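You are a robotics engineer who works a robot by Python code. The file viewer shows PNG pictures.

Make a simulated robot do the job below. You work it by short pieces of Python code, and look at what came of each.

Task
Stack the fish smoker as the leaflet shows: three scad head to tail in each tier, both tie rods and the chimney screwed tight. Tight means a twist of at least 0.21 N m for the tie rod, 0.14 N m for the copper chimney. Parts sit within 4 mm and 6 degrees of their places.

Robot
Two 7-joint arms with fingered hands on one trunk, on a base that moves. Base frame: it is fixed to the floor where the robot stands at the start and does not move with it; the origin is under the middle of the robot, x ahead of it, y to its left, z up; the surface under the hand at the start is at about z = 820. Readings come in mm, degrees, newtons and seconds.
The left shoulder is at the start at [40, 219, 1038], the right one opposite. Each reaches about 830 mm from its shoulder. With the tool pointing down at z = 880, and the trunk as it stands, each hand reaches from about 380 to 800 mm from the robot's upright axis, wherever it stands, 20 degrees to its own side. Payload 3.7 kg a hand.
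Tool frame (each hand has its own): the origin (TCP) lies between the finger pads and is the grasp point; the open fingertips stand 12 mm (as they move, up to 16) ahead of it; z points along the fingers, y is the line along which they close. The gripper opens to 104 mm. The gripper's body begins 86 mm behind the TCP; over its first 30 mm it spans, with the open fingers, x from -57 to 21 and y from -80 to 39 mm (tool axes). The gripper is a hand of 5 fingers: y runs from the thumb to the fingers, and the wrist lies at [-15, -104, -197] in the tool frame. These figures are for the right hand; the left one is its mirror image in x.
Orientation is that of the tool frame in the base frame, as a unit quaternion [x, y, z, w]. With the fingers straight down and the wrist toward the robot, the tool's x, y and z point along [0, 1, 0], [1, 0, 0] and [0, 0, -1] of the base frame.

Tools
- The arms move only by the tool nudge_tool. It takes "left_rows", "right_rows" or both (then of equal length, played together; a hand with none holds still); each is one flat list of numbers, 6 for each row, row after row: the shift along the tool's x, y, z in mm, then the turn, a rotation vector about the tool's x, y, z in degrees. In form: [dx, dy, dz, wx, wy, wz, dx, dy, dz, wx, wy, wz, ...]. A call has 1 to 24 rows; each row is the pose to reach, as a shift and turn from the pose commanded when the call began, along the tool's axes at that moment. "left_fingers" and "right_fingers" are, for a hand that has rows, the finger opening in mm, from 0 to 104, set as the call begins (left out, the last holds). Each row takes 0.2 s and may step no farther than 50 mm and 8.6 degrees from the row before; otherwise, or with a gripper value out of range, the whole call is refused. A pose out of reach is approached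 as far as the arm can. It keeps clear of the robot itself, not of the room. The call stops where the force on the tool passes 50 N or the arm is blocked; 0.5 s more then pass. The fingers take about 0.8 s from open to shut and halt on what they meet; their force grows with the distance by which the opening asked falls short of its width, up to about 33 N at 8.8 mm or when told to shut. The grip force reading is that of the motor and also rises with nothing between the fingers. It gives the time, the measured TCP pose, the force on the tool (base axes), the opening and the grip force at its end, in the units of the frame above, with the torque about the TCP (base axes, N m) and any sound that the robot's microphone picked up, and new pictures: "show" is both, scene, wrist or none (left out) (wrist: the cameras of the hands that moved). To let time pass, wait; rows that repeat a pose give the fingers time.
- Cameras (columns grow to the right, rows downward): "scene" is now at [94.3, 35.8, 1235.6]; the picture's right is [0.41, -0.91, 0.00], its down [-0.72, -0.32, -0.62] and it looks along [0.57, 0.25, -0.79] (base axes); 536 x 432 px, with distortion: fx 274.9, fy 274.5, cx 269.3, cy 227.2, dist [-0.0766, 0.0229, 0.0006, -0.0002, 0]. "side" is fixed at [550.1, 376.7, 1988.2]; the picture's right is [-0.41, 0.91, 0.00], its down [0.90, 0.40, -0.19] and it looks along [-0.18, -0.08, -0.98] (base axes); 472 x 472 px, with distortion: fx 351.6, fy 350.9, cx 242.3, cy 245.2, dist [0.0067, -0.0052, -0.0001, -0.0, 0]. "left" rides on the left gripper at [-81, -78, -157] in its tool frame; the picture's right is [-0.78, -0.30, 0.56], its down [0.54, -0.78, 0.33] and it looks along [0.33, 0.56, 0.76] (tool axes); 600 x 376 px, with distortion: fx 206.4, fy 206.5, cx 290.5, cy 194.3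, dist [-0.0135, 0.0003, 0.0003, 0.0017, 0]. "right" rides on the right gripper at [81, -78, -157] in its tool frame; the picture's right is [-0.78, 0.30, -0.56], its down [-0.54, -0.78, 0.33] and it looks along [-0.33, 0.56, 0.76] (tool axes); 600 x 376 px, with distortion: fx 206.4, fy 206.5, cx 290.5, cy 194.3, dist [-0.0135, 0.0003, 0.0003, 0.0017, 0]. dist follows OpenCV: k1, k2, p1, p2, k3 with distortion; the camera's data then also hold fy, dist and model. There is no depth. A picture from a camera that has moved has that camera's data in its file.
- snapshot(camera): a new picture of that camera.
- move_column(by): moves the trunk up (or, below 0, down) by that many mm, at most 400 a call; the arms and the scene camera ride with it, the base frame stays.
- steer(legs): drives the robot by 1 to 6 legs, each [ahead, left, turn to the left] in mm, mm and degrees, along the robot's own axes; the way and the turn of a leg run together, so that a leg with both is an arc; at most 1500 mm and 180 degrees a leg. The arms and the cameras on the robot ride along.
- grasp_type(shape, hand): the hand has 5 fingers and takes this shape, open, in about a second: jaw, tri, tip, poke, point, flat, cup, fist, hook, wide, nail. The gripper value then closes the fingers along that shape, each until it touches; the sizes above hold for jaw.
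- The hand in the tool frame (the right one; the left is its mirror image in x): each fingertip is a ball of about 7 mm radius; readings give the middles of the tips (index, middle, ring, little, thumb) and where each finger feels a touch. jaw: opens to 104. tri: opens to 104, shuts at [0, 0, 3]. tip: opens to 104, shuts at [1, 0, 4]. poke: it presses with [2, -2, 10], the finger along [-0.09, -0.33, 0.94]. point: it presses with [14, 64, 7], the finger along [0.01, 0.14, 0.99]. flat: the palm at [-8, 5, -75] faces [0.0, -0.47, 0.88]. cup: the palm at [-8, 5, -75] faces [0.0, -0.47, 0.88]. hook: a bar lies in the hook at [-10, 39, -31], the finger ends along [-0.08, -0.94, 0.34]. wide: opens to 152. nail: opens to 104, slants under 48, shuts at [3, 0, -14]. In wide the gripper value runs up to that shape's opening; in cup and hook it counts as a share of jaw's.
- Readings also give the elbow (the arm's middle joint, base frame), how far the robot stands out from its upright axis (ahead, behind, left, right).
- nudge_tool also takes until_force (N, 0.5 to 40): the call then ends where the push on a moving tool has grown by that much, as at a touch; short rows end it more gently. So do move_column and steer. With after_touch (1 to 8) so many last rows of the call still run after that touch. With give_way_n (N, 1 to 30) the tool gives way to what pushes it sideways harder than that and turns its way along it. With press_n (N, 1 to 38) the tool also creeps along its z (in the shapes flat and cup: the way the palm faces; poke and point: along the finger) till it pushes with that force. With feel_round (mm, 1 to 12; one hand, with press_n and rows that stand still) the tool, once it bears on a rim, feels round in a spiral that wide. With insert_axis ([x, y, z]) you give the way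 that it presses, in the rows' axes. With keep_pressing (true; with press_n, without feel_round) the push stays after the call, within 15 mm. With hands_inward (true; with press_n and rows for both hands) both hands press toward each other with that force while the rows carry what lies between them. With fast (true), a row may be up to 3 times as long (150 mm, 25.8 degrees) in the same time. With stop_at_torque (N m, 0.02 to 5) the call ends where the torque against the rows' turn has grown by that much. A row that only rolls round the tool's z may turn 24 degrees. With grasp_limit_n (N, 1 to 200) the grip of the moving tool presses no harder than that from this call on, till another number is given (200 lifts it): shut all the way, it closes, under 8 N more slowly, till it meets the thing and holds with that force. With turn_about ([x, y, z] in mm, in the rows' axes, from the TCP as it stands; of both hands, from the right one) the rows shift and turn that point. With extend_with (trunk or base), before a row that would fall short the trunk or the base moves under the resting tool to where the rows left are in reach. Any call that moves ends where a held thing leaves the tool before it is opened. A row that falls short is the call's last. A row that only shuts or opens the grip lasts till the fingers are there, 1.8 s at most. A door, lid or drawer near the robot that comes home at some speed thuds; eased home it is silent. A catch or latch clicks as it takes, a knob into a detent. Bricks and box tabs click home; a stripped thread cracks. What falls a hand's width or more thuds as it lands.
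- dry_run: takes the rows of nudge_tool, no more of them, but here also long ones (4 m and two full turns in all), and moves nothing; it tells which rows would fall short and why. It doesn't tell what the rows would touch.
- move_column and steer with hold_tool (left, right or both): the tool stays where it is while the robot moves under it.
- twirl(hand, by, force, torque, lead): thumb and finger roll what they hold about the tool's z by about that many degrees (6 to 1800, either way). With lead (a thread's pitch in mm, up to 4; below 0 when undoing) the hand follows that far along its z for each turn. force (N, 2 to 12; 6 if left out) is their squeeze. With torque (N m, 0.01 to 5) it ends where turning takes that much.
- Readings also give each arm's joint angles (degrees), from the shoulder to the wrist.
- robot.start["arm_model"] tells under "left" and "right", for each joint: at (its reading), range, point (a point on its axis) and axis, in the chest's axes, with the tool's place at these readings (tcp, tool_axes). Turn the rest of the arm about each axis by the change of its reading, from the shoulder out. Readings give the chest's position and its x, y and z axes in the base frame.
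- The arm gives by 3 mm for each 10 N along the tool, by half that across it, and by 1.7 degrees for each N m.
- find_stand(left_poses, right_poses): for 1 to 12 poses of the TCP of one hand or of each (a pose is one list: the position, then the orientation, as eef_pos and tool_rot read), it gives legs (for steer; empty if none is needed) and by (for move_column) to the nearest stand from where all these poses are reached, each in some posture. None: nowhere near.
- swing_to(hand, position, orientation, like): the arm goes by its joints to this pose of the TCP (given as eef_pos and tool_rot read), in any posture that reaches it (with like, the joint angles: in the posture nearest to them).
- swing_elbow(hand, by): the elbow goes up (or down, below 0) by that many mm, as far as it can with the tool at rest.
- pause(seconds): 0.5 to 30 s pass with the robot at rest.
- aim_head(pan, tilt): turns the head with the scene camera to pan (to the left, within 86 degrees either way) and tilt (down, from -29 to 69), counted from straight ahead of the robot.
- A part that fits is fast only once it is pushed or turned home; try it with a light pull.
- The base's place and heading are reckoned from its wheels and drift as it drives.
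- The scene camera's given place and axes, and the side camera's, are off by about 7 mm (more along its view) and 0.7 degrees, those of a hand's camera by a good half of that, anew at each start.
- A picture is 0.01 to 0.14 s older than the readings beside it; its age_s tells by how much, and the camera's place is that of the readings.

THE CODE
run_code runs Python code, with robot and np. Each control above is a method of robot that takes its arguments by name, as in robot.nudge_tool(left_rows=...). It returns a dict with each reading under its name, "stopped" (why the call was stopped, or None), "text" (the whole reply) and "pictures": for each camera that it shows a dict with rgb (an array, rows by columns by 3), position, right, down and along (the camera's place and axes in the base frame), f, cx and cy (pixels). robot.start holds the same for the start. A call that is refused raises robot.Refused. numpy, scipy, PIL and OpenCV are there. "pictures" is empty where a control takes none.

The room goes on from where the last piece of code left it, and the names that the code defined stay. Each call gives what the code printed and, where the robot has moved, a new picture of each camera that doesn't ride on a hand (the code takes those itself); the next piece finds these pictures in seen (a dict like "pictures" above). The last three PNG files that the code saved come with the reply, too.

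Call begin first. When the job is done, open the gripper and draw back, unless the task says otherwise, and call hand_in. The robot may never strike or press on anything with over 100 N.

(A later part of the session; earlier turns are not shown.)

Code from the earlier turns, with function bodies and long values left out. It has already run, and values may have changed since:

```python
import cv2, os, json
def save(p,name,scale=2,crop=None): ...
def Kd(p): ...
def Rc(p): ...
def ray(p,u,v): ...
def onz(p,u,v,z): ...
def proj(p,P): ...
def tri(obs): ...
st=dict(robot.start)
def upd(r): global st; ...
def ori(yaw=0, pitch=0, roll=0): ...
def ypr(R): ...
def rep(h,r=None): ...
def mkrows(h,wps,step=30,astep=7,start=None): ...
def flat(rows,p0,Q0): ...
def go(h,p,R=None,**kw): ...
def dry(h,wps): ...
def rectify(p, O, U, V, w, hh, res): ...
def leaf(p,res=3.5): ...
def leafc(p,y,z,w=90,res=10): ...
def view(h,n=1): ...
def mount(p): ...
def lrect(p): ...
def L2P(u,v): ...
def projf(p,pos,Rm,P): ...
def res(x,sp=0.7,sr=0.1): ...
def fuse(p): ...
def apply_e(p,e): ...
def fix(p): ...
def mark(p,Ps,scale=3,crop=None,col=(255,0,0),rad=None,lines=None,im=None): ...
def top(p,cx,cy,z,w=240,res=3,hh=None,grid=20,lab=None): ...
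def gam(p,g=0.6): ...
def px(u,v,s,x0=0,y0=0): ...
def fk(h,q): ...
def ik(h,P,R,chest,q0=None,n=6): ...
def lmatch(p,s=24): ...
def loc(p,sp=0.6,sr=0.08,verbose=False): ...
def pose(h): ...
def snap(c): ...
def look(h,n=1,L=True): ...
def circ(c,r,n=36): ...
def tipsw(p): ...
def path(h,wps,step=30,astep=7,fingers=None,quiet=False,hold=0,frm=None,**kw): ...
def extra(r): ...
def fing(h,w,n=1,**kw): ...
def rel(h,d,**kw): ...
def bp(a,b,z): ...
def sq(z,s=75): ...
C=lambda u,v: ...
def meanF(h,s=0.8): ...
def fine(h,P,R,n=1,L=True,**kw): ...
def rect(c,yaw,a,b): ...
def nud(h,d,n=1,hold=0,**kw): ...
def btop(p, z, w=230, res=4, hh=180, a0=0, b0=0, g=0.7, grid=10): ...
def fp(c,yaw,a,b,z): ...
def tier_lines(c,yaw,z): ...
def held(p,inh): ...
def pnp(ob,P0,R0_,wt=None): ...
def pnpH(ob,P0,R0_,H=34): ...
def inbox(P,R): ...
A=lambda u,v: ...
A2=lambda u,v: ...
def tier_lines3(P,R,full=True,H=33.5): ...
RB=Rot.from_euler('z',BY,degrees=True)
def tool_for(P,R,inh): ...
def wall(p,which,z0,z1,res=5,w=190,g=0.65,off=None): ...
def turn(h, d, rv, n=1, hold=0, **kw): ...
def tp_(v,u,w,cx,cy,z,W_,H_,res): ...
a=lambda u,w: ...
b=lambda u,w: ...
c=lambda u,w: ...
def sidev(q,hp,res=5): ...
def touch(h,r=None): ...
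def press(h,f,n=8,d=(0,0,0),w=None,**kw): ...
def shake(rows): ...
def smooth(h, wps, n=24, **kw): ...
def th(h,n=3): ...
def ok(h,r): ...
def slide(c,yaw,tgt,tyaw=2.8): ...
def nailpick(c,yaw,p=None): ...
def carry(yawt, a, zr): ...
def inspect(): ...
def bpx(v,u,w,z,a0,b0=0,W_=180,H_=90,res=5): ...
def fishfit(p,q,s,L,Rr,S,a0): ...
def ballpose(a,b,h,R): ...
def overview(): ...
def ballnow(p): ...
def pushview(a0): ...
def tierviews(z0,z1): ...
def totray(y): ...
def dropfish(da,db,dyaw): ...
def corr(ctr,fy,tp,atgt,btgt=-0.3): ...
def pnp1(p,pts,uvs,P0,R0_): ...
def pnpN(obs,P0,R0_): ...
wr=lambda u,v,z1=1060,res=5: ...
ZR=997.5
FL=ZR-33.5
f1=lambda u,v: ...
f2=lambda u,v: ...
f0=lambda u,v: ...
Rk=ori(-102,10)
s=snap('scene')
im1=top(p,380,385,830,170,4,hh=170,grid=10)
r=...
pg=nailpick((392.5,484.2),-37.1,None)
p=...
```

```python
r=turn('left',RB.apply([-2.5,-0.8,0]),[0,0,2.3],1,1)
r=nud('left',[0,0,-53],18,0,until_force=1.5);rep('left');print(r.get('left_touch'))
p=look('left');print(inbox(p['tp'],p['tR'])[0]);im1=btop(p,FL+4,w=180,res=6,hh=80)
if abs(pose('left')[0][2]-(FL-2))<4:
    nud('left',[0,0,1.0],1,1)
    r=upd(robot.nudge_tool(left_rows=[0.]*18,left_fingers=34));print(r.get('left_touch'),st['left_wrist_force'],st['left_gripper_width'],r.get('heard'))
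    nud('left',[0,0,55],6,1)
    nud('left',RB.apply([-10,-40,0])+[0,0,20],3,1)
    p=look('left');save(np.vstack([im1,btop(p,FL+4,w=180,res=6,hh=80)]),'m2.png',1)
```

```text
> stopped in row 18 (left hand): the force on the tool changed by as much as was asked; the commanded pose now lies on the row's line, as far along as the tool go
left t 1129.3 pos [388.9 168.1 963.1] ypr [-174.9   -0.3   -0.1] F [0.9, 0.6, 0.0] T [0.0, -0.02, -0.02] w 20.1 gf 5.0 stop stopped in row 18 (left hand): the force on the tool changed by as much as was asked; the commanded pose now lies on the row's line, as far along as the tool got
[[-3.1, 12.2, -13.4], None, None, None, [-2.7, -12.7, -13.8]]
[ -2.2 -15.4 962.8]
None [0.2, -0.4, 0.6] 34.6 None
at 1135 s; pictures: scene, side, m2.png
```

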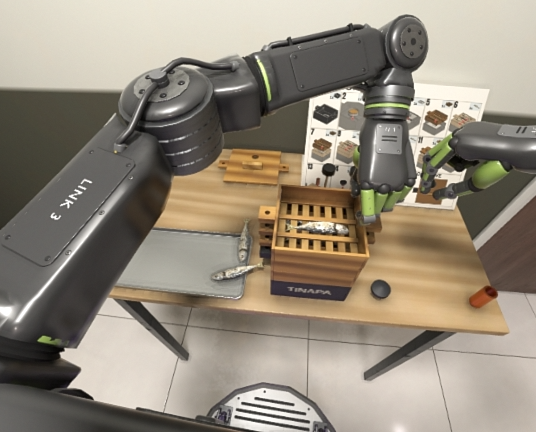

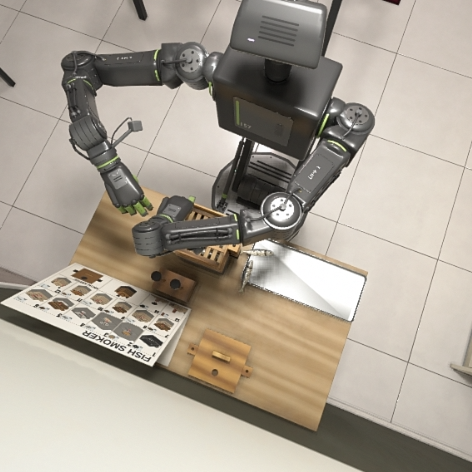

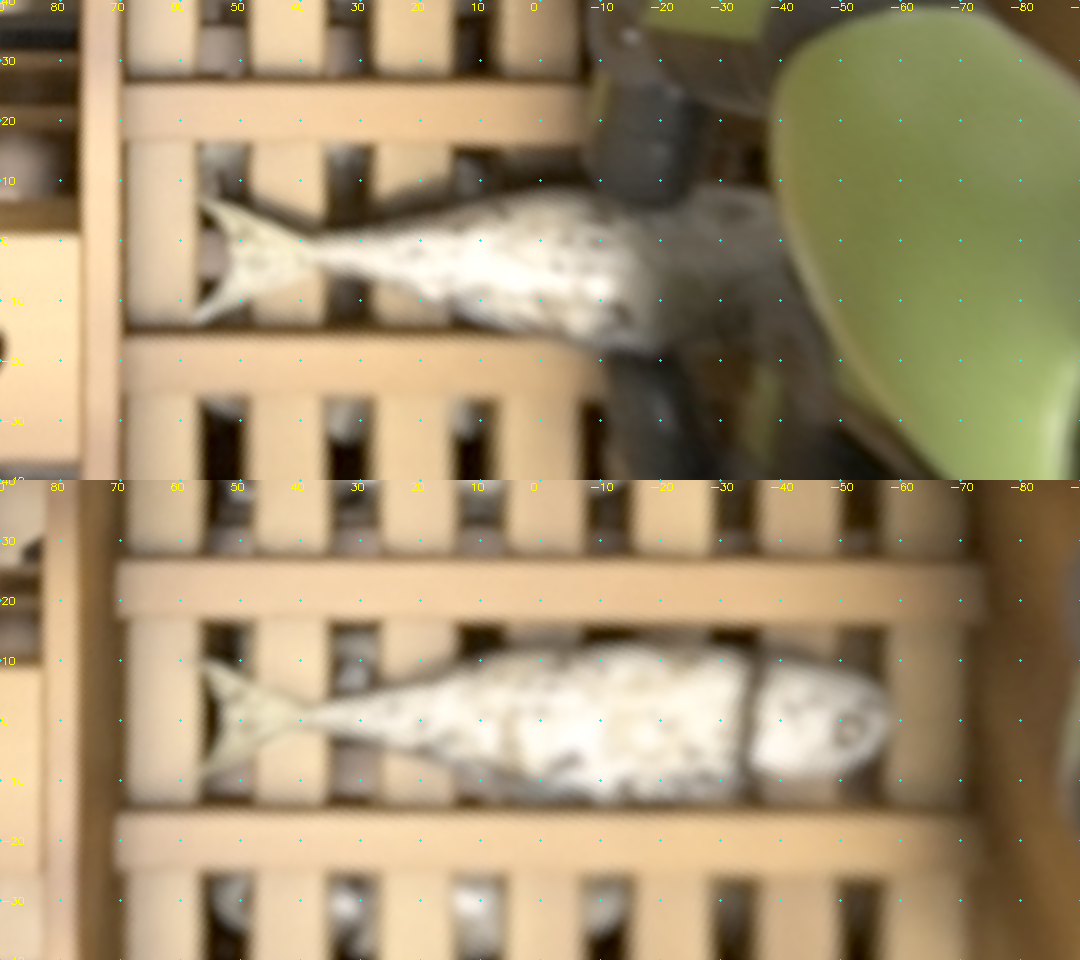

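```python
path('left',[([410,400,ZR+40],ori(-120,0)),([380,470,920],ori(-40,0)),([360,450,885],ori(10,5))],step=25,astep=6,hold=1)
upd(robot.grasp_type(shape='tri',hand='left'));upd(robot.nudge_tool(left_rows=[0.]*6,left_fingers=31))
p=look('left');save(top(p,370,350,833,170,6,hh=170,grid=10),'m2.png',1)
```

```text
left t 1143.3 pos [359.6 451.1 884.3] ypr [ 9.8  5.  -0.4] F [0.4, 0.5, 0.0] T [0.02, -0.01, 0.02] w 34.6 gf 0.1 stop None
at 1147 s; pictures: scene, side, m2.png
```

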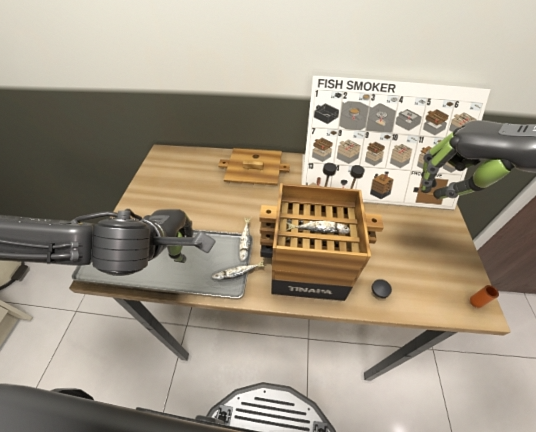

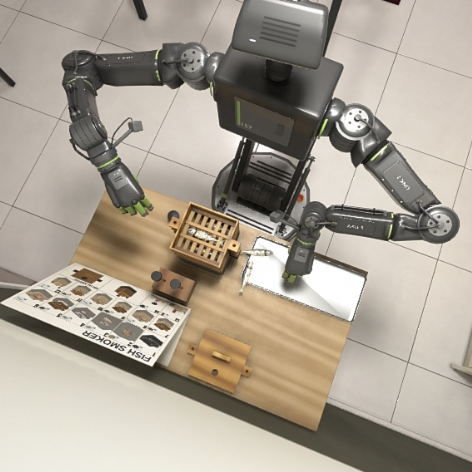

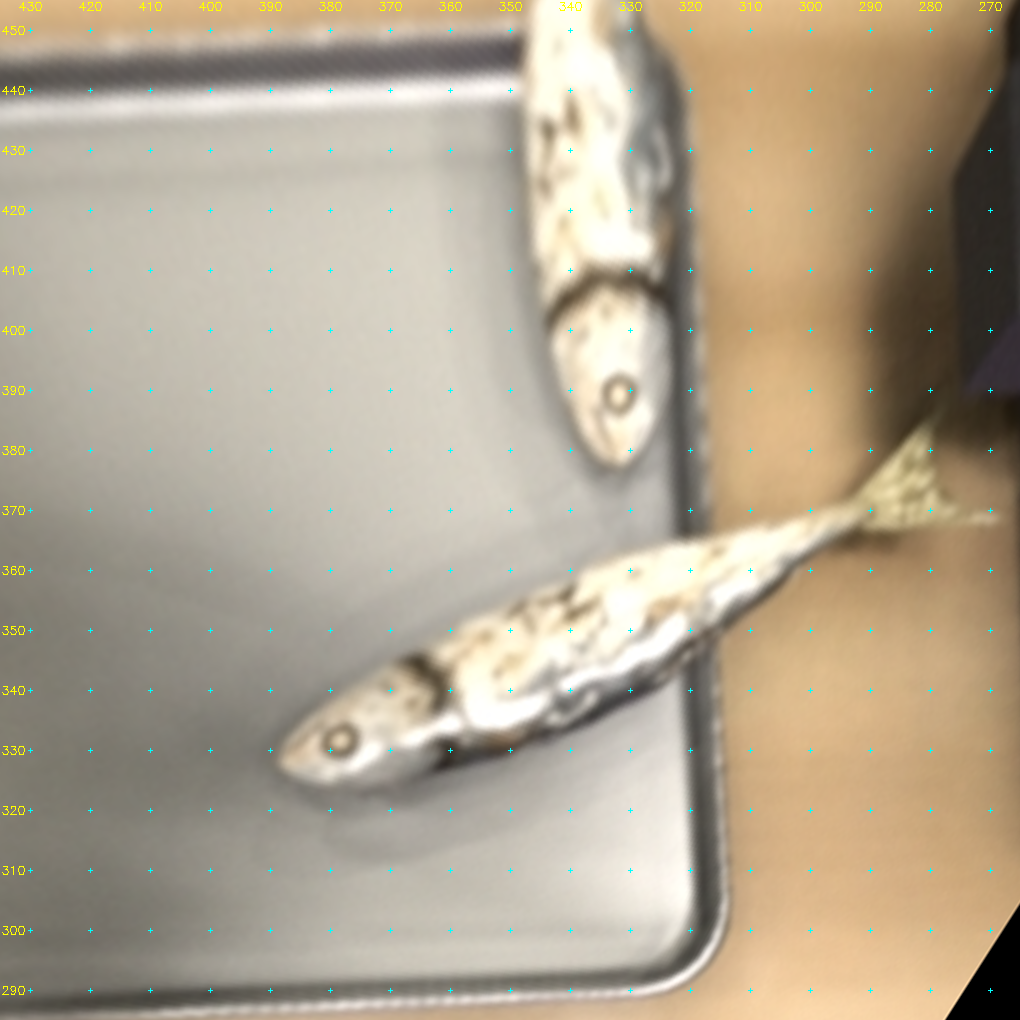

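```python
Rg=ori(12,5)
go('left',[341.5,380,862],Rg,frm=p,quiet=True,step=15,hold=1)
p=fine('left',[341,352.5,853],Rg,step=6,until_force=2.5);print(p['position'],tipsw(p))
s=snap('scene');save(s,'m1.png',4,crop=(130,170,330,330))
save(top(p,360,350,833,140,6,hh=140,grid=10),'m2.png',1)
```

```text
at [340.3 352.7 853.3] [12.2  5.1  0.2]
[ 268.3  249.6 1003.5] [[364.9 349.9 850.6]
 [359.9 365.  851.2]
 [323.9 375.  908.6]
 [319.2 385.2 914.6]
 [318.9 348.1 848.8]]
at 1151 s; pictures: scene, side, m1.png, m2.png
```

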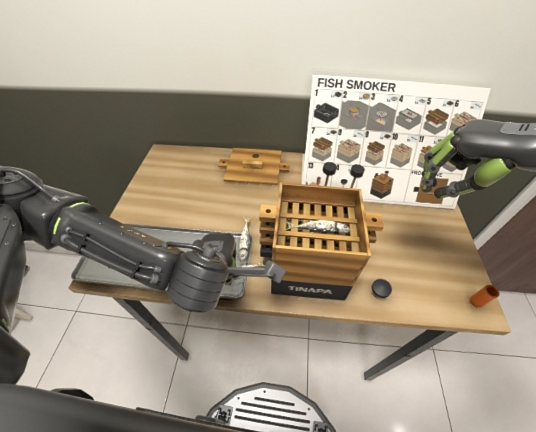

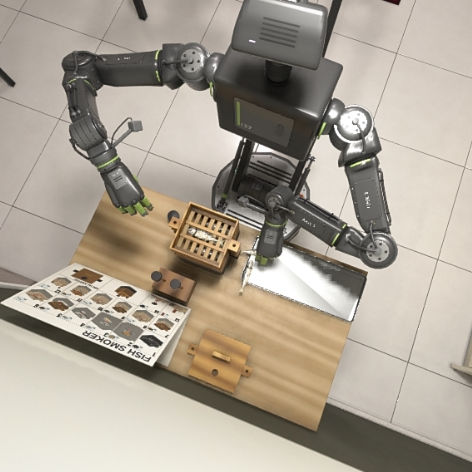

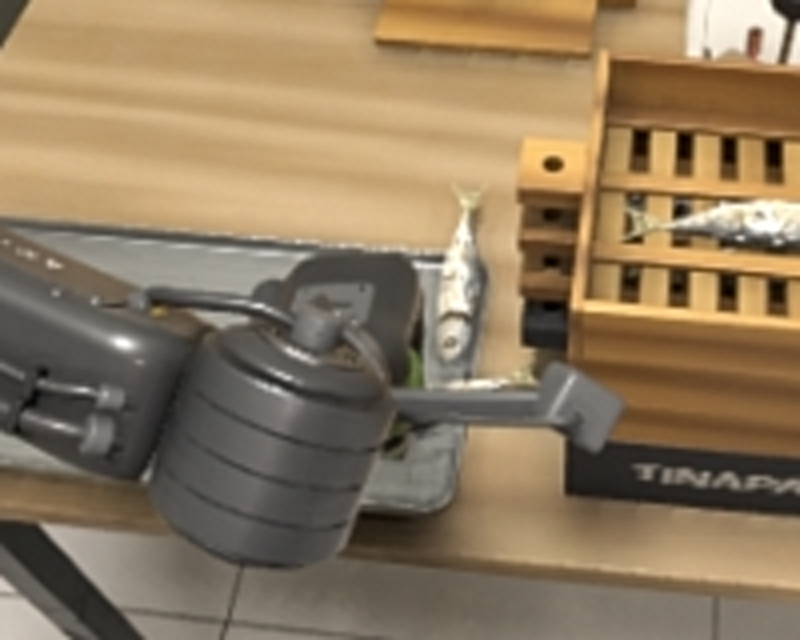

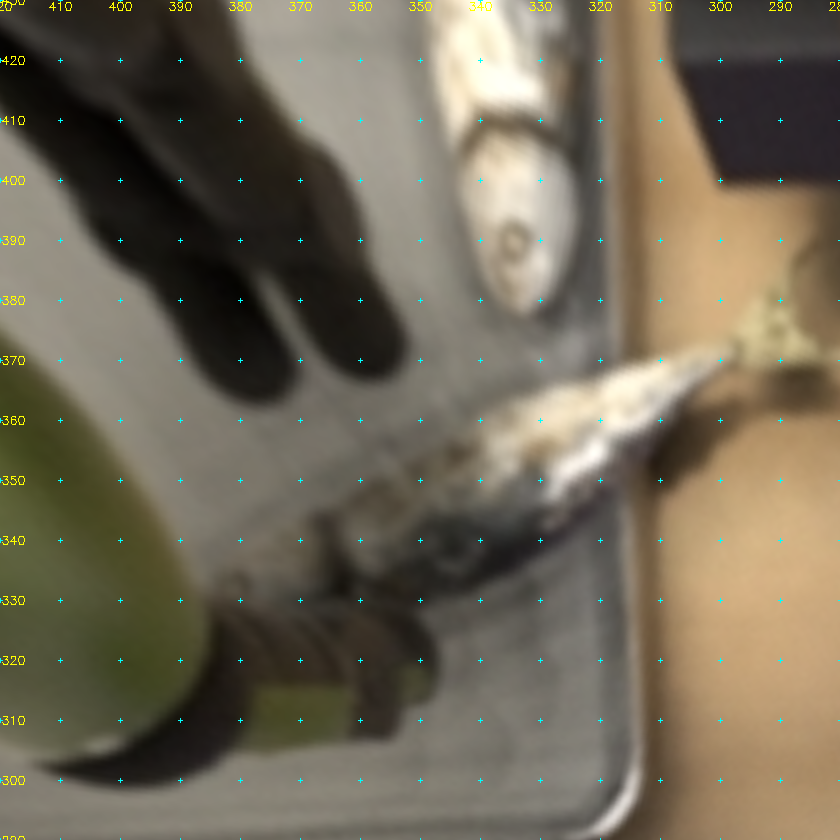

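```python
r=nud('left',[0.3,0,-18],7,0,until_force=1.5);rep('left');print(r.get('left_touch'))
nud('left',[0,0,1.0]);r=upd(robot.nudge_tool(left_rows=[0.]*18,left_fingers=0,grasp_limit_n=4));print(st['left_gripper_width'],r.get('left_touch'))
p=look('left');im1=top(p,360,350,833,140,5,hh=140,grid=10)
r=turn('left',[-8,75,1.5],[0,0,-8],12,1);print(st['left_gripper_width'],r.get('left_touch'))
p=look('left');im2=top(p,360,410,833,140,5,hh=140,grid=10)
save(np.hstack([im1,im2]),'m2.png',1)
```

```text
> stopped in row 7 (left hand): the force on the tool changed by as much as was asked; the commanded pose now lies on the row's line, as far along as the tool got
left t 1153.0 pos [341.2 353.8 837.7] ypr [12.1  5.2  0.2] F [0.5, 0.3, -0.3] T [0.0, 0.0, 0.02] w 30.8 gf 0.0 stop stopped in row 7 (left hand): the force on the tool changed by as much as was asked; the commanded pose now lies on the row's line, as far along as the tool got
None
18.5 [[-10.8, 10.4, 7.1], [7.3, 8.0, 5.8], None, None, [0.3, -11.4, 4.7]]
17.5 [[-9.8, 9.6, 5.6], [6.8, 7.3, 9.4], None, None, [0.6, -11.9, 4.6]]
at 1159 s; pictures: scene, side, m2.png
```

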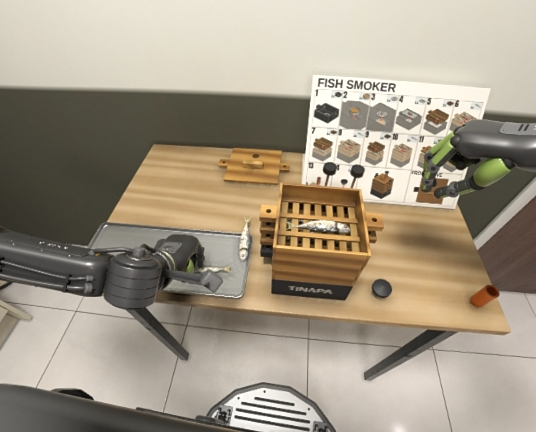

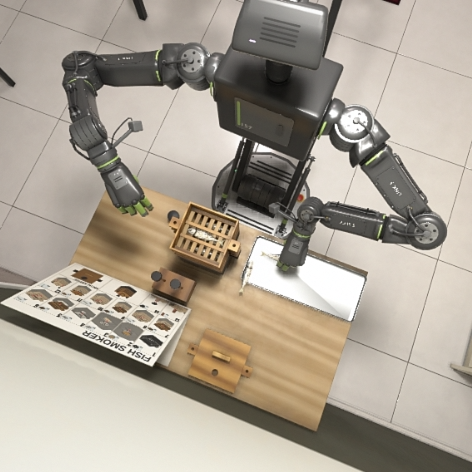

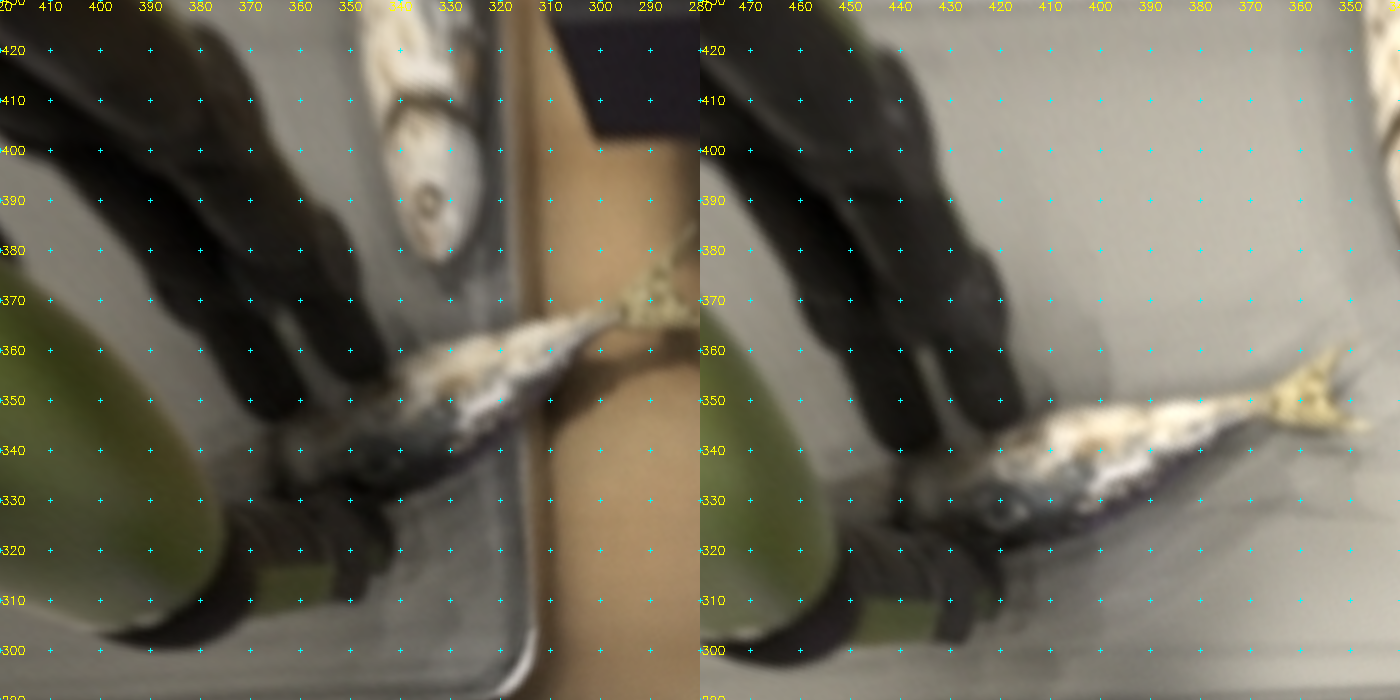

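```python
z0=pose('left')[0][2]
r=path('left',[([378,490,z0],ori(-25,4)),([380,520,z0],ori(-98,2))],step=7,astep=5,hold=1);print(r.get('left_touch'))
upd(robot.nudge_tool(left_rows=[0.]*18,left_fingers=34))
nud('left',[0,0,35],3,1)
go('left',[410,490,885],ori(-87,0),quiet=True,hold=1)
p=look('left');im1=top(p,365,520,832,120,6,hh=160,grid=10)
go('left',[470,480,862],ori(-87,40),quiet=True,hold=1,step=15)
pb=look('left');print(pb['position'])
save(im1,'m2.png',1);save(pb,'m1.png',3)
```

```text
left t 1165.1 pos [379.8 520.3 842.2] ypr [-97.8   2.1   0.1] F [0.9, -0.4, 2.7] T [-0.04, 0.04, 0.01] w 17.4 gf 3.7 stop None
   > left_touch: [[-10.9, 10.0, 5.7], [5.3, 8.3, 9.2], -, -, [0.6, -10.2, 2.9]]
[[-10.9, 10.0, 5.7], [5.3, 8.3, 9.2], None, None, [0.6, -10.2, 2.9]]
[376.9 636.  933.3]
at 1172 s; pictures: scene, side, m2.png, m1.png
```

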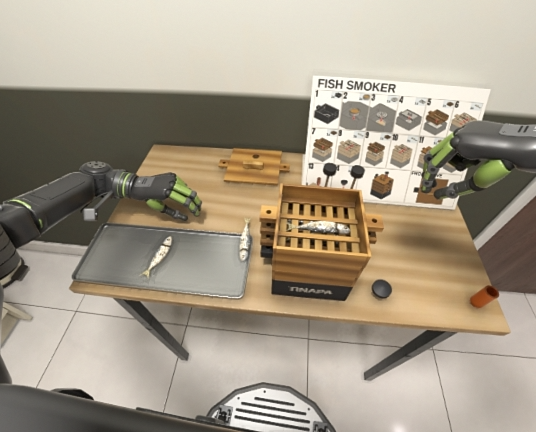

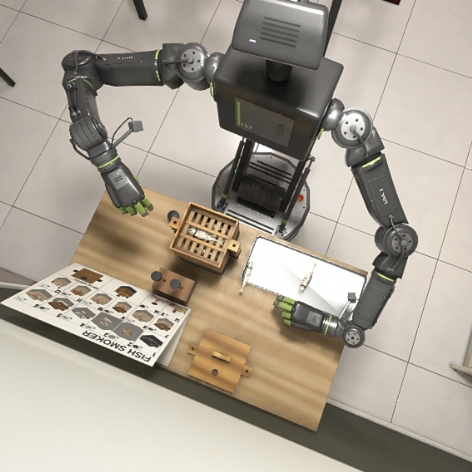

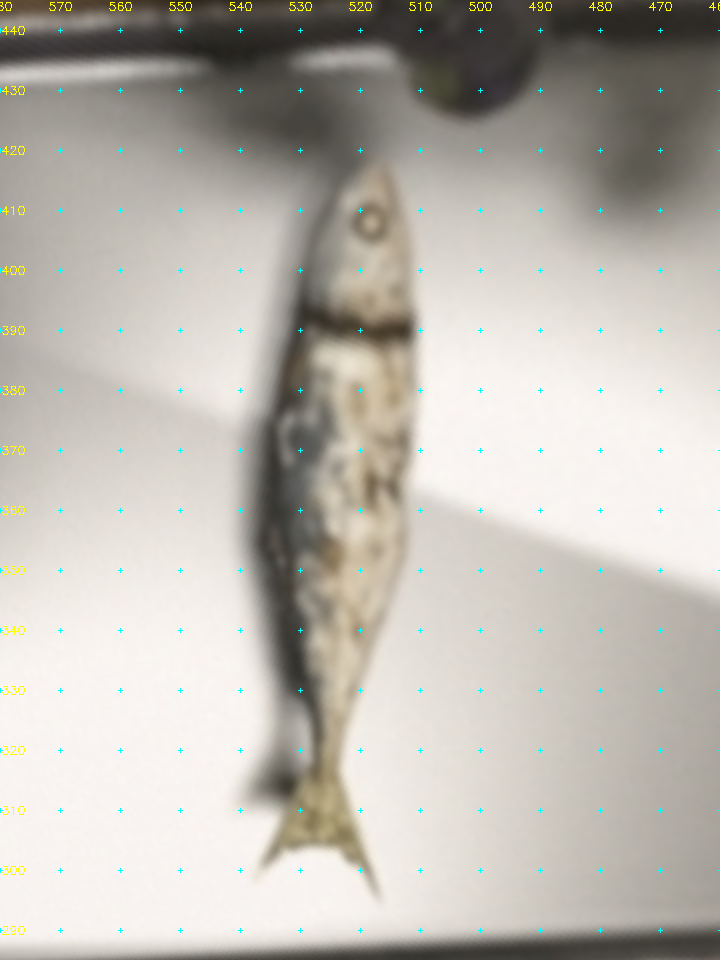

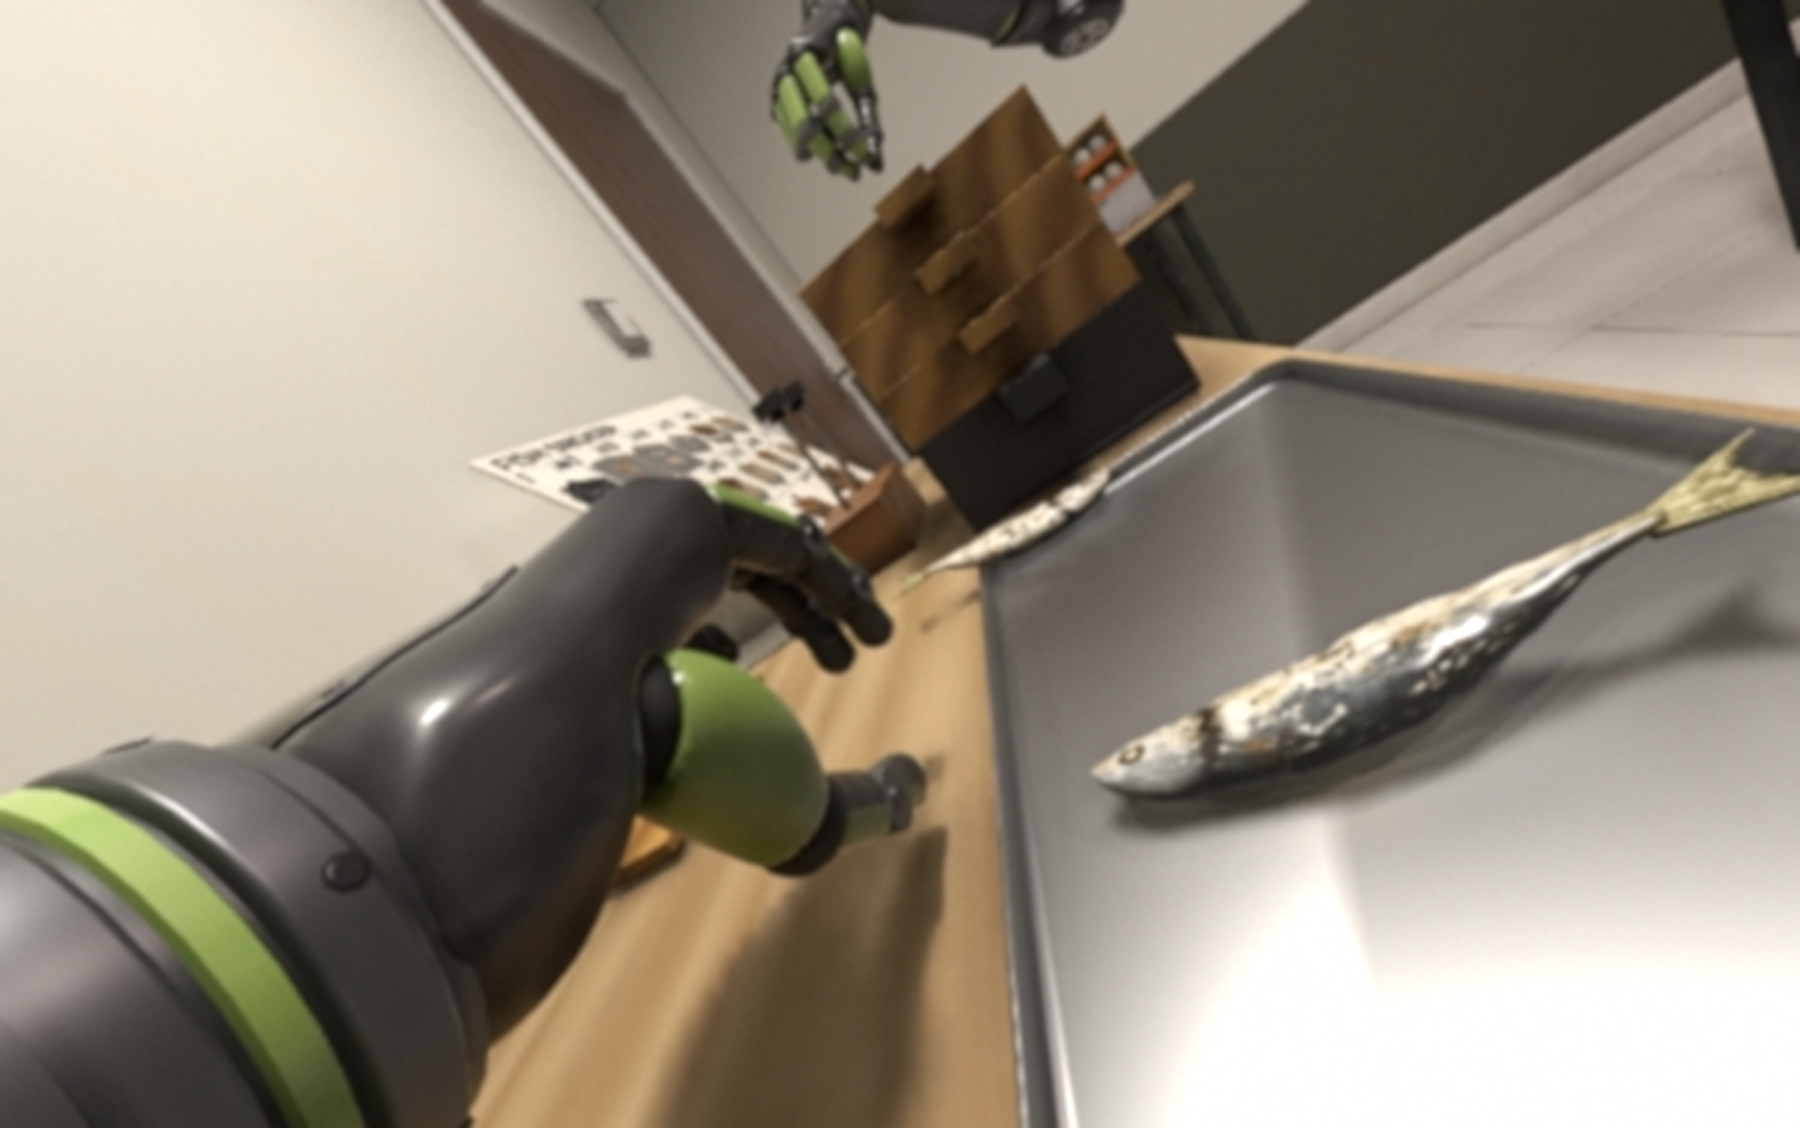

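```python
f0=lambda u,v:(p,*proj(p,np.array([445-v/6,580-u/6,832]))[0]);f1=lambda u,v:(pb,*px(u,v,3))
for n,ob in {'nose':[f0(377,163),f1(1092,772)],'eye':[f0(371,222),f1(1130,753)],'ped':[f0(326,770),f1(1652,520)],'tip-':[f0(381,902),f1(1752,428)],'fork':[f0(318,843),f1(1737,462)],'spot':[f0(305,432),f1(1325,718)]}.items(): print(n,*tri(ob))
im=rectify(gam(pb,0.8),[430,523,850],[-1,0,0],[0,0,-1],140,40,10).copy()
for z in range(815,850,5): cv2.line(im,(0,(850-z)*10),(20,(850-z)*10),(255,255,0),1);cv2.putText(im,str(z),(22,(850-z)*10+4),0,0.4,(255,255,0),1)
save(im,'m1.png',1)
print(p['position'],st['left_fingertips'])
```

```text
nose [416.  517.9 835. ] [0.4 0.4]
eye [405.8 519.2 836.7] [0.3 0.3]
ped [316.6 528.2 844.3] [0.5 0.5]
tip- [296.3 519.4 844.7] [0. 0.]
fork [306.  529.8 848.5] [0.1 0.1]
spot [370.7 530.3 836. ] [1.4 1.4]
[ 322.2  564.5 1044.4] [[-8.3, 24.2, 3.2], [8.0, 24.2, 4.1], [24.6, -7.3, -54.9], [35.5, -8.2, -62.2], [0.3, -24.9, 3.3]]
at 1172 s; pictures: m1.png
```

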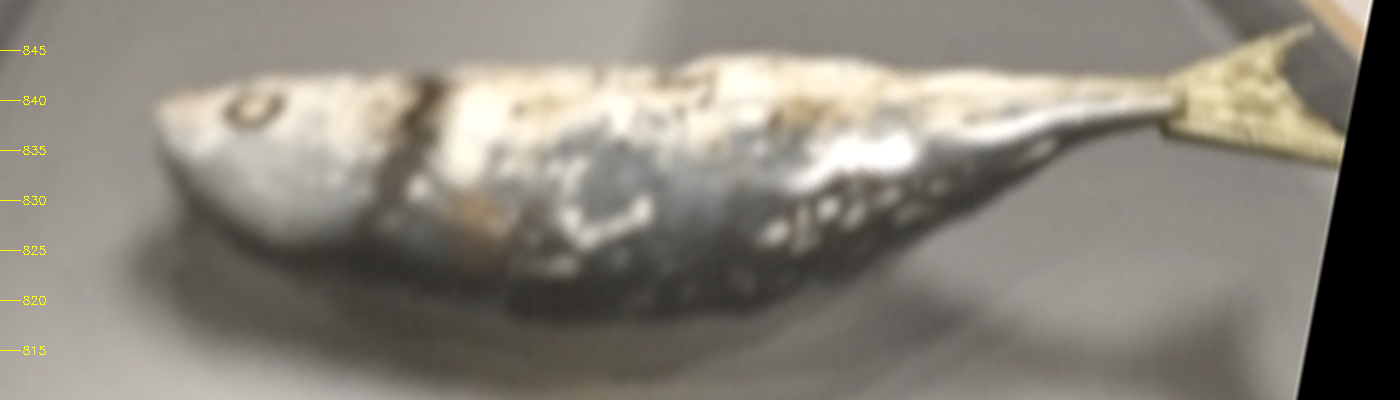

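```python
go('left',[385,620,900],ori(-95,24),quiet=True,hold=1,step=20)
r=upd(robot.grasp_type(shape='flat',hand='left'));print(r['text'][:900])
p=look('left');print(p['tips']);print(tipsw(p))
save(p,'m1.png',2)
```

```text
time_s: 1175.2
left_eef_pos: [385.4, 615.4, 897.8]
left_tool_rot: [0.977, -0.043, -0.01, 0.209]
left_wrist_force: [0.7, 0.4, 0.7]
left_wrist_torque: [-0.02, 0.01, -0.01]
left_gripper_width: 95.9
left_finger_force: 0.1
left_shape: flat
left_fingertips: [[-11.2, 92.5, -20.2], [11.3, 104.5, -16.2], [32.3, 88.9, -15.6], [55.7, 67.4, -29.0], [-45.6, 53.4, -46.9]]
left_joint angles: [58.1, 67.1, -63.8, 59.1, 140.2, -98.5, -105.5]
left_elbow: [135.3, 719.1, 1089.7]
right_eef_pos: [400.4, 18.4, 1083.4]
right_tool_rot: [0.297, 0.946, 0.125, 0.041]
right_wrist_force: [0.3, -0.3, -0.1]
right_wrist_torque: [-0.02, 0.02, 0.01]
right_gripper_width: 3.5
right_finger_force: 0.1
right_shape: tri
right_fingertips: [[8.5, 8.9, 3.4], [-9.5, 9.8, 3.7], [-25.6, -6.1, -56.3], [-35.9, -7.1, -61.8], [-0.9, -10.2, 2.5]]
right_joint angles: [68.3, 69.8, -44.9, 119.1, 102.0, -63.1, -7.7]
right_elbow: [133.0, -298.2
[[-11.8  94.5 -21.9]
 [ 10.8 106.1 -19.2]
 [ 31.6  98.6 -24.5]
 [ 54.8  74.7 -36.2]
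 [-42.   56.1 -45.7]]
[[366.9 544.7 956.5]
 [388.4 531.1 958.8]
 [409.9 538.2 960.6]
 [435.4 562.7 961.5]
 [340.7 591.9 962.6]]
at 1176 s; pictures: scene, side, m1.png
```

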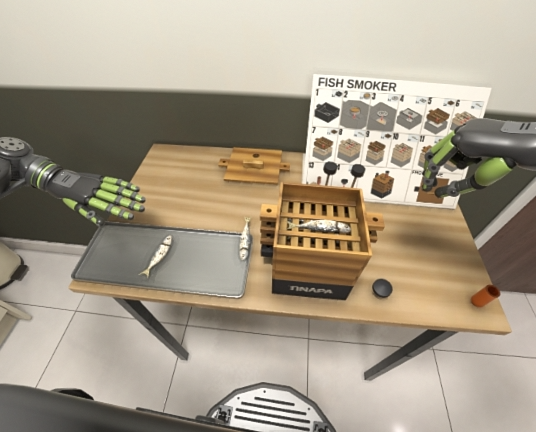

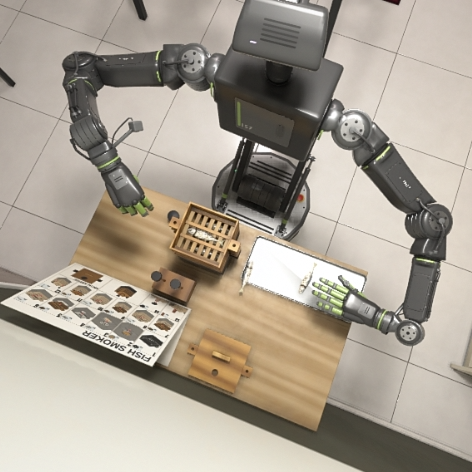

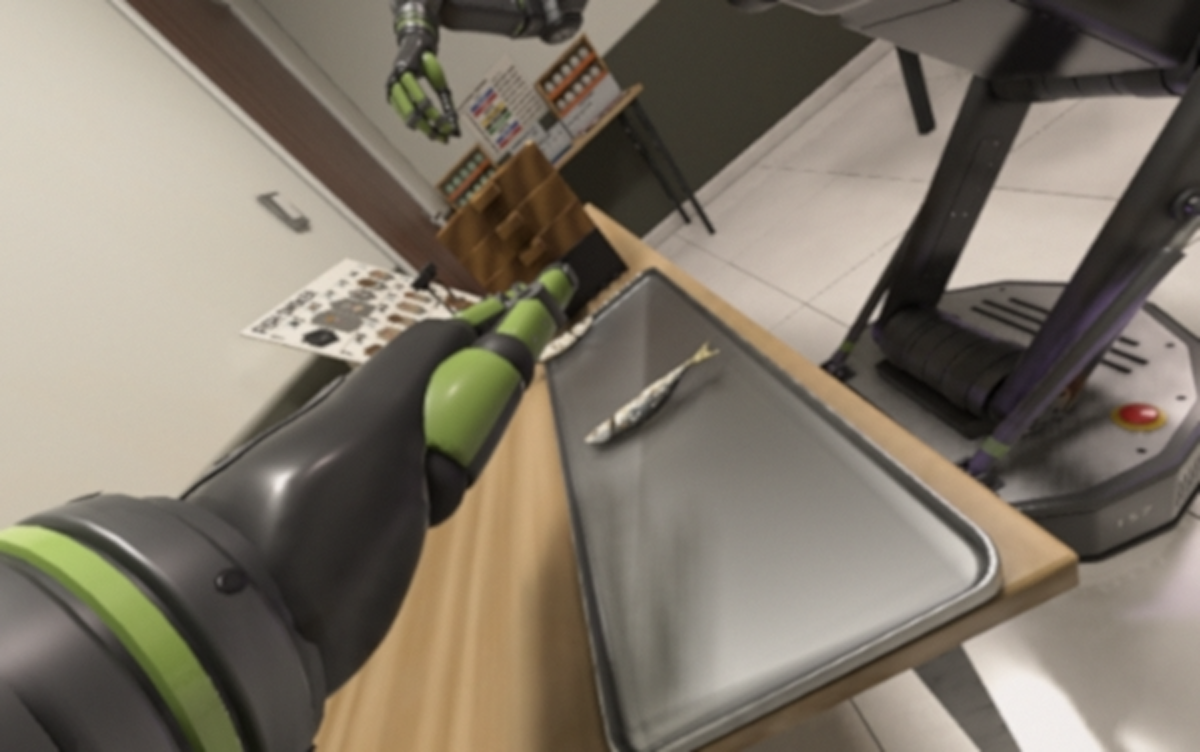

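```python
Rf=ori(-95,24)
r=dry('left',[([376,586,810],Rf),([376,586,788],Rf),([372,520,790],Rf)])
if 'every row is in reach' in r['text']:
    go('left',[376,586,812],Rf,step=15,hold=1,quiet=True)
    p=fine('left',[376,586,806],Rf);print(tipsw(p))
    r=nud('left',[0,0,-20],10,0,until_force=1.5);rep('left');print(r.get('left_touch'))
    p=look('left');print(tipsw(p));s=snap('scene')
    save(p,'m1.png',5,crop=(220,60,420,240));save(s,'m2.png',5,crop=(80,190,260,310))
```

```text
every row is in reach
left fingertips at the last pose, as now bent (base frame): [[353.0, 440.0, 850.0], [375.0, 426.0, 852.0], [397.0, 433.0, 854.0], [422.0, 457.0, 855.0], [327.0, 487.0, 857.0]]
at [375.8 585.8 806.4] [-95.  24.  -0.]
[[358.4 510.1 863.4]
 [378.8 496.1 867.1]
 [400.3 503.3 868.9]
 [425.8 527.7 869.8]
 [331.7 556.3 871.8]]
left t 1181.9 pos [375.8 586.7 786.2] ypr [-94.9  24.   -0. ] F [1.0, 0.5, 0.0] T [-0.02, -0.03, -0.04] w 0.1 gf 0.0 stop None
[[-11.8, 76.8, -25.0], None, None, None, None]
[[357.2 510.5 841.8]
 [378.5 496.3 847.4]
 [400.  503.5 849.2]
 [425.4 528.  850.2]
 [331.3 556.5 852. ]]
at 1183 s; pictures: scene, side, m1.png, m2.png
```

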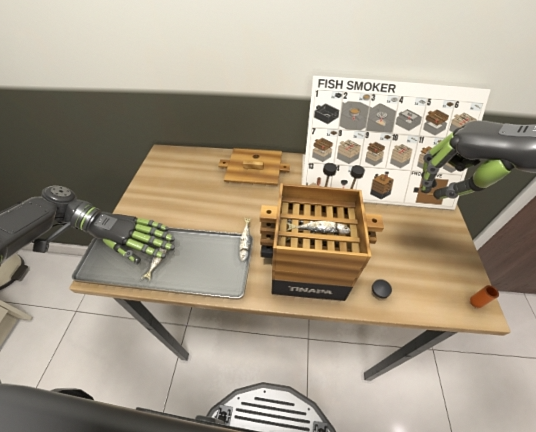

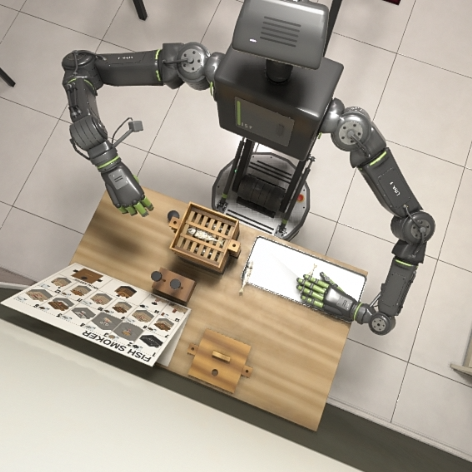

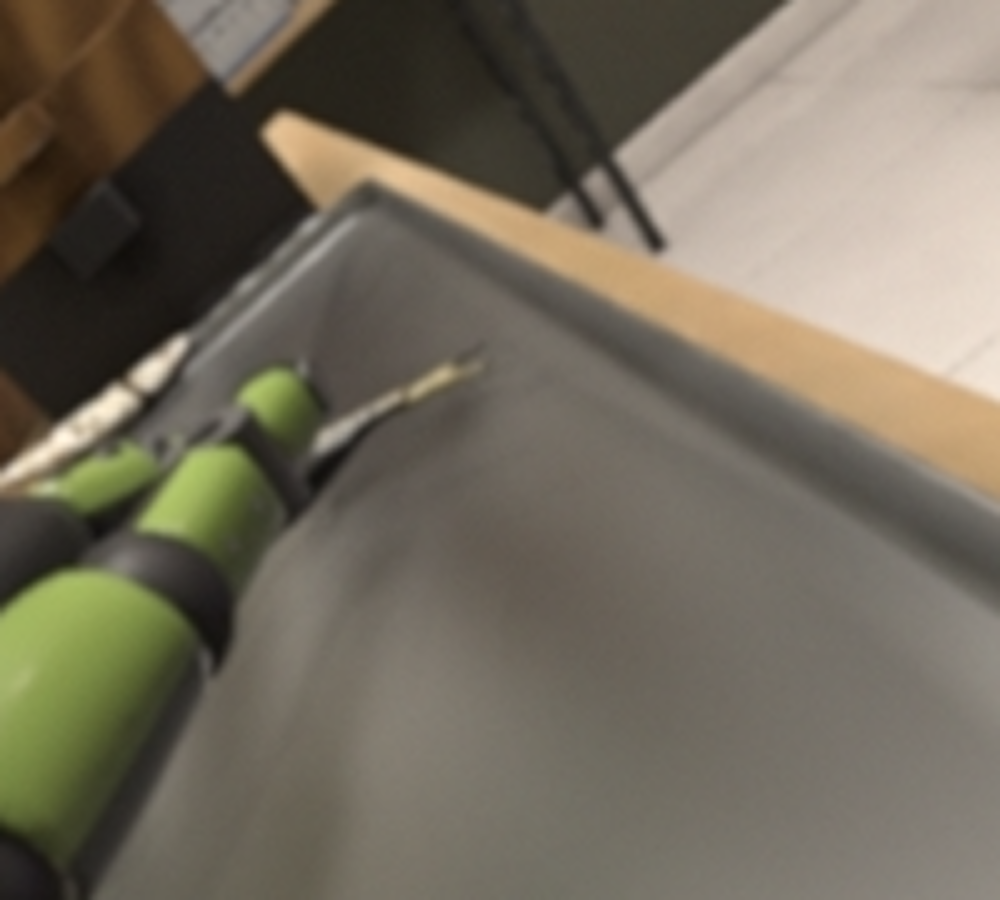

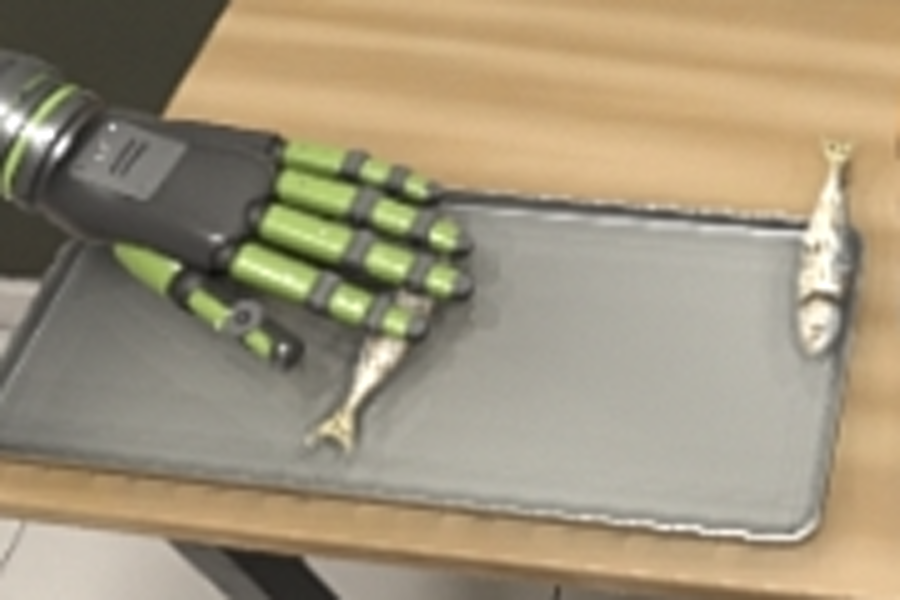

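```python
fd=Rf.apply([0,1,0]);fd[2]=0;fd/=np.linalg.norm(fd)
def rollshot(cx=330,cy=510):
    p=look('left');s=fix(snap('scene'))
    u,v=proj(p,np.array([cx,cy,833.]))[0].astype(int);a=np.asarray(p['rgb'])[max(v-40,0):max(v-40,0)+80,u-50:u+50]
    u,v=proj(s,np.array([cx+20,cy,833.]))[0].astype(int);b=np.asarray(s['rgb'])[v-40:v+40,u-40:u+40]
    return cv2.resize(np.hstack([a,b]),None,fx=3.6,fy=3.6,interpolation=cv2.INTER_CUBIC)
r=press('left',2,5);ims=[rollshot()]
for d,dz in [(6,1),(6,2),(6,1.5),(6,-1),(8,-3)]:
    r=turn('left',fd*d+[0,0,dz],[0,0,0],4,1,press_n=2);print(pose('left')[0],st['left_wrist_force'],r.get('left_touch'));ims.append(rollshot())
    if r['stopped']: break
while len(ims)<6: ims.append(ims[-1]*0)
save(np.vstack([np.hstack(ims[i:i+2]) for i in (0,2,4)]),'m2.png',1)
```

```text
press [375.3 586.4 784.7] [0.4, 0.2, 0.4] 0.1 0.0 None None
[375.7 580.7 781.4] [0.2, -0.2, -0.2] None
[374.7 574.8 779.9] [0.3, -0.4, -0.2] None
[373.9 569.1 776.5] [0.5, 0.7, 2.0] [None, None, [33.3, 74.1, -37.9], None, None]
[373.2 564.1 776.4] [0.0, 0.3, 1.6] [None, None, [33.1, 70.3, -40.9], None, [-40.4, 58.0, -39.8]]
[371.9 553.9 773. ] [1.1, -0.4, 1.5] [[-11.8, 74.8, -38.6], None, [32.5, 72.8, -35.7], None, None]
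at 1195 s; pictures: scene, side, m2.png
```

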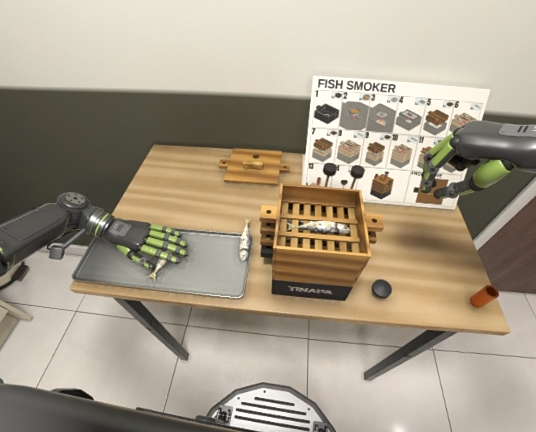

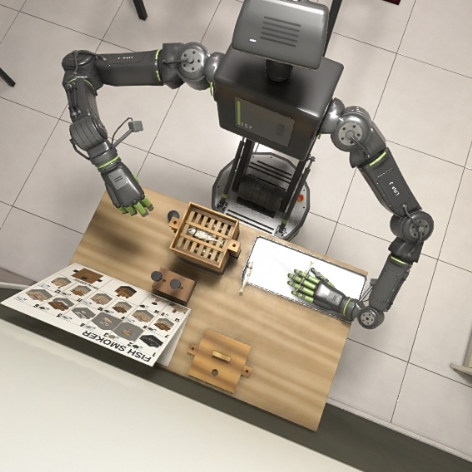

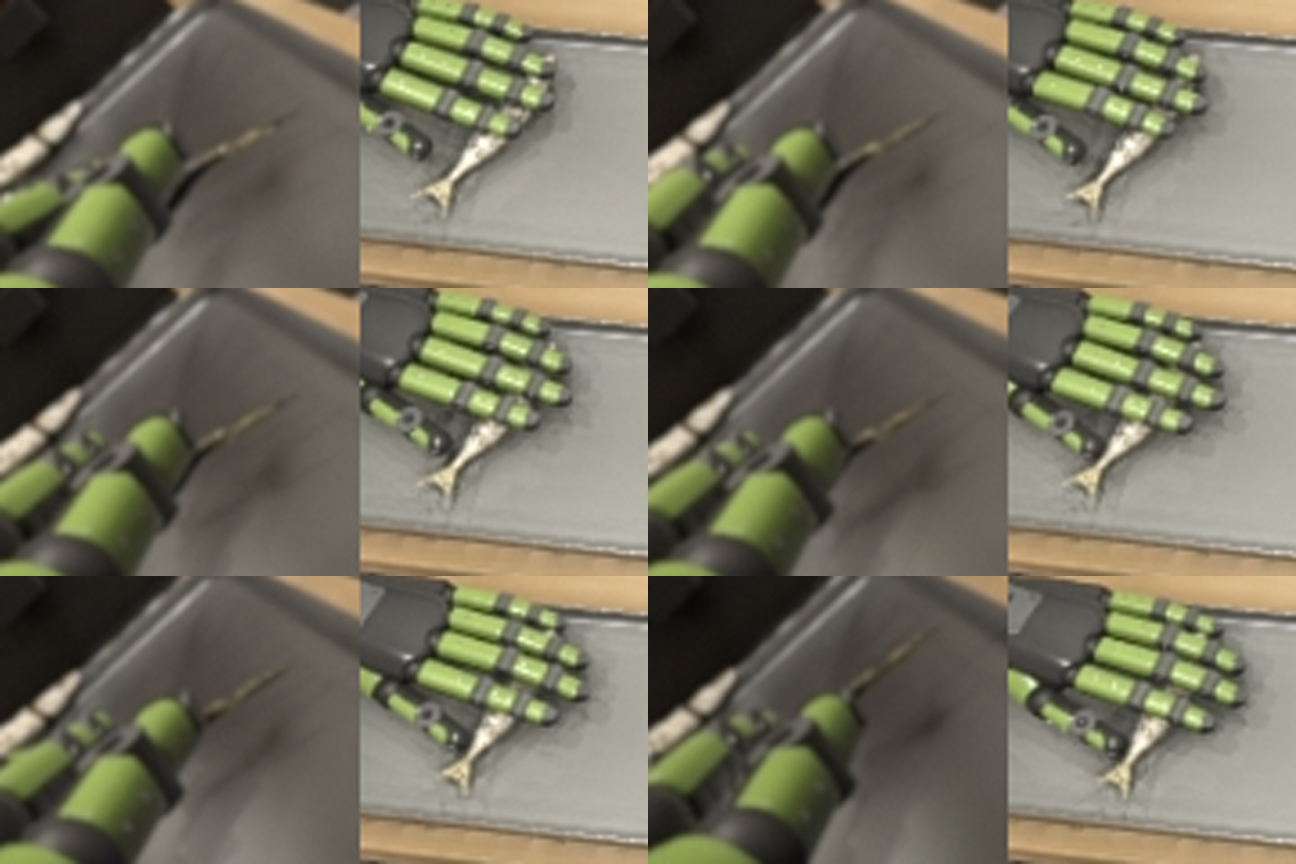

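```python
print(st['left_fingertips'])
nud('left',[0,0,60],6,0)
go('left',[400,560,900],ori(-90,15),quiet=True,step=20)
upd(robot.grasp_type(shape='tri',hand='left'));upd(robot.nudge_tool(left_rows=[0.]*6,left_fingers=30))
go('left',[410,490,885],ori(-87,0),quiet=True,hold=1)
p=look('left');save(top(p,365,510,832,120,6,hh=160,grid=10),'m2.png',1)
```

```text
[[-11.1, 96.5, -25.5], [11.3, 106.4, -20.2], [31.7, 97.1, -23.8], [56.1, 75.7, -36.3], [-40.9, 55.7, -47.0]]
at 1202 s; pictures: scene, side, m2.png
```

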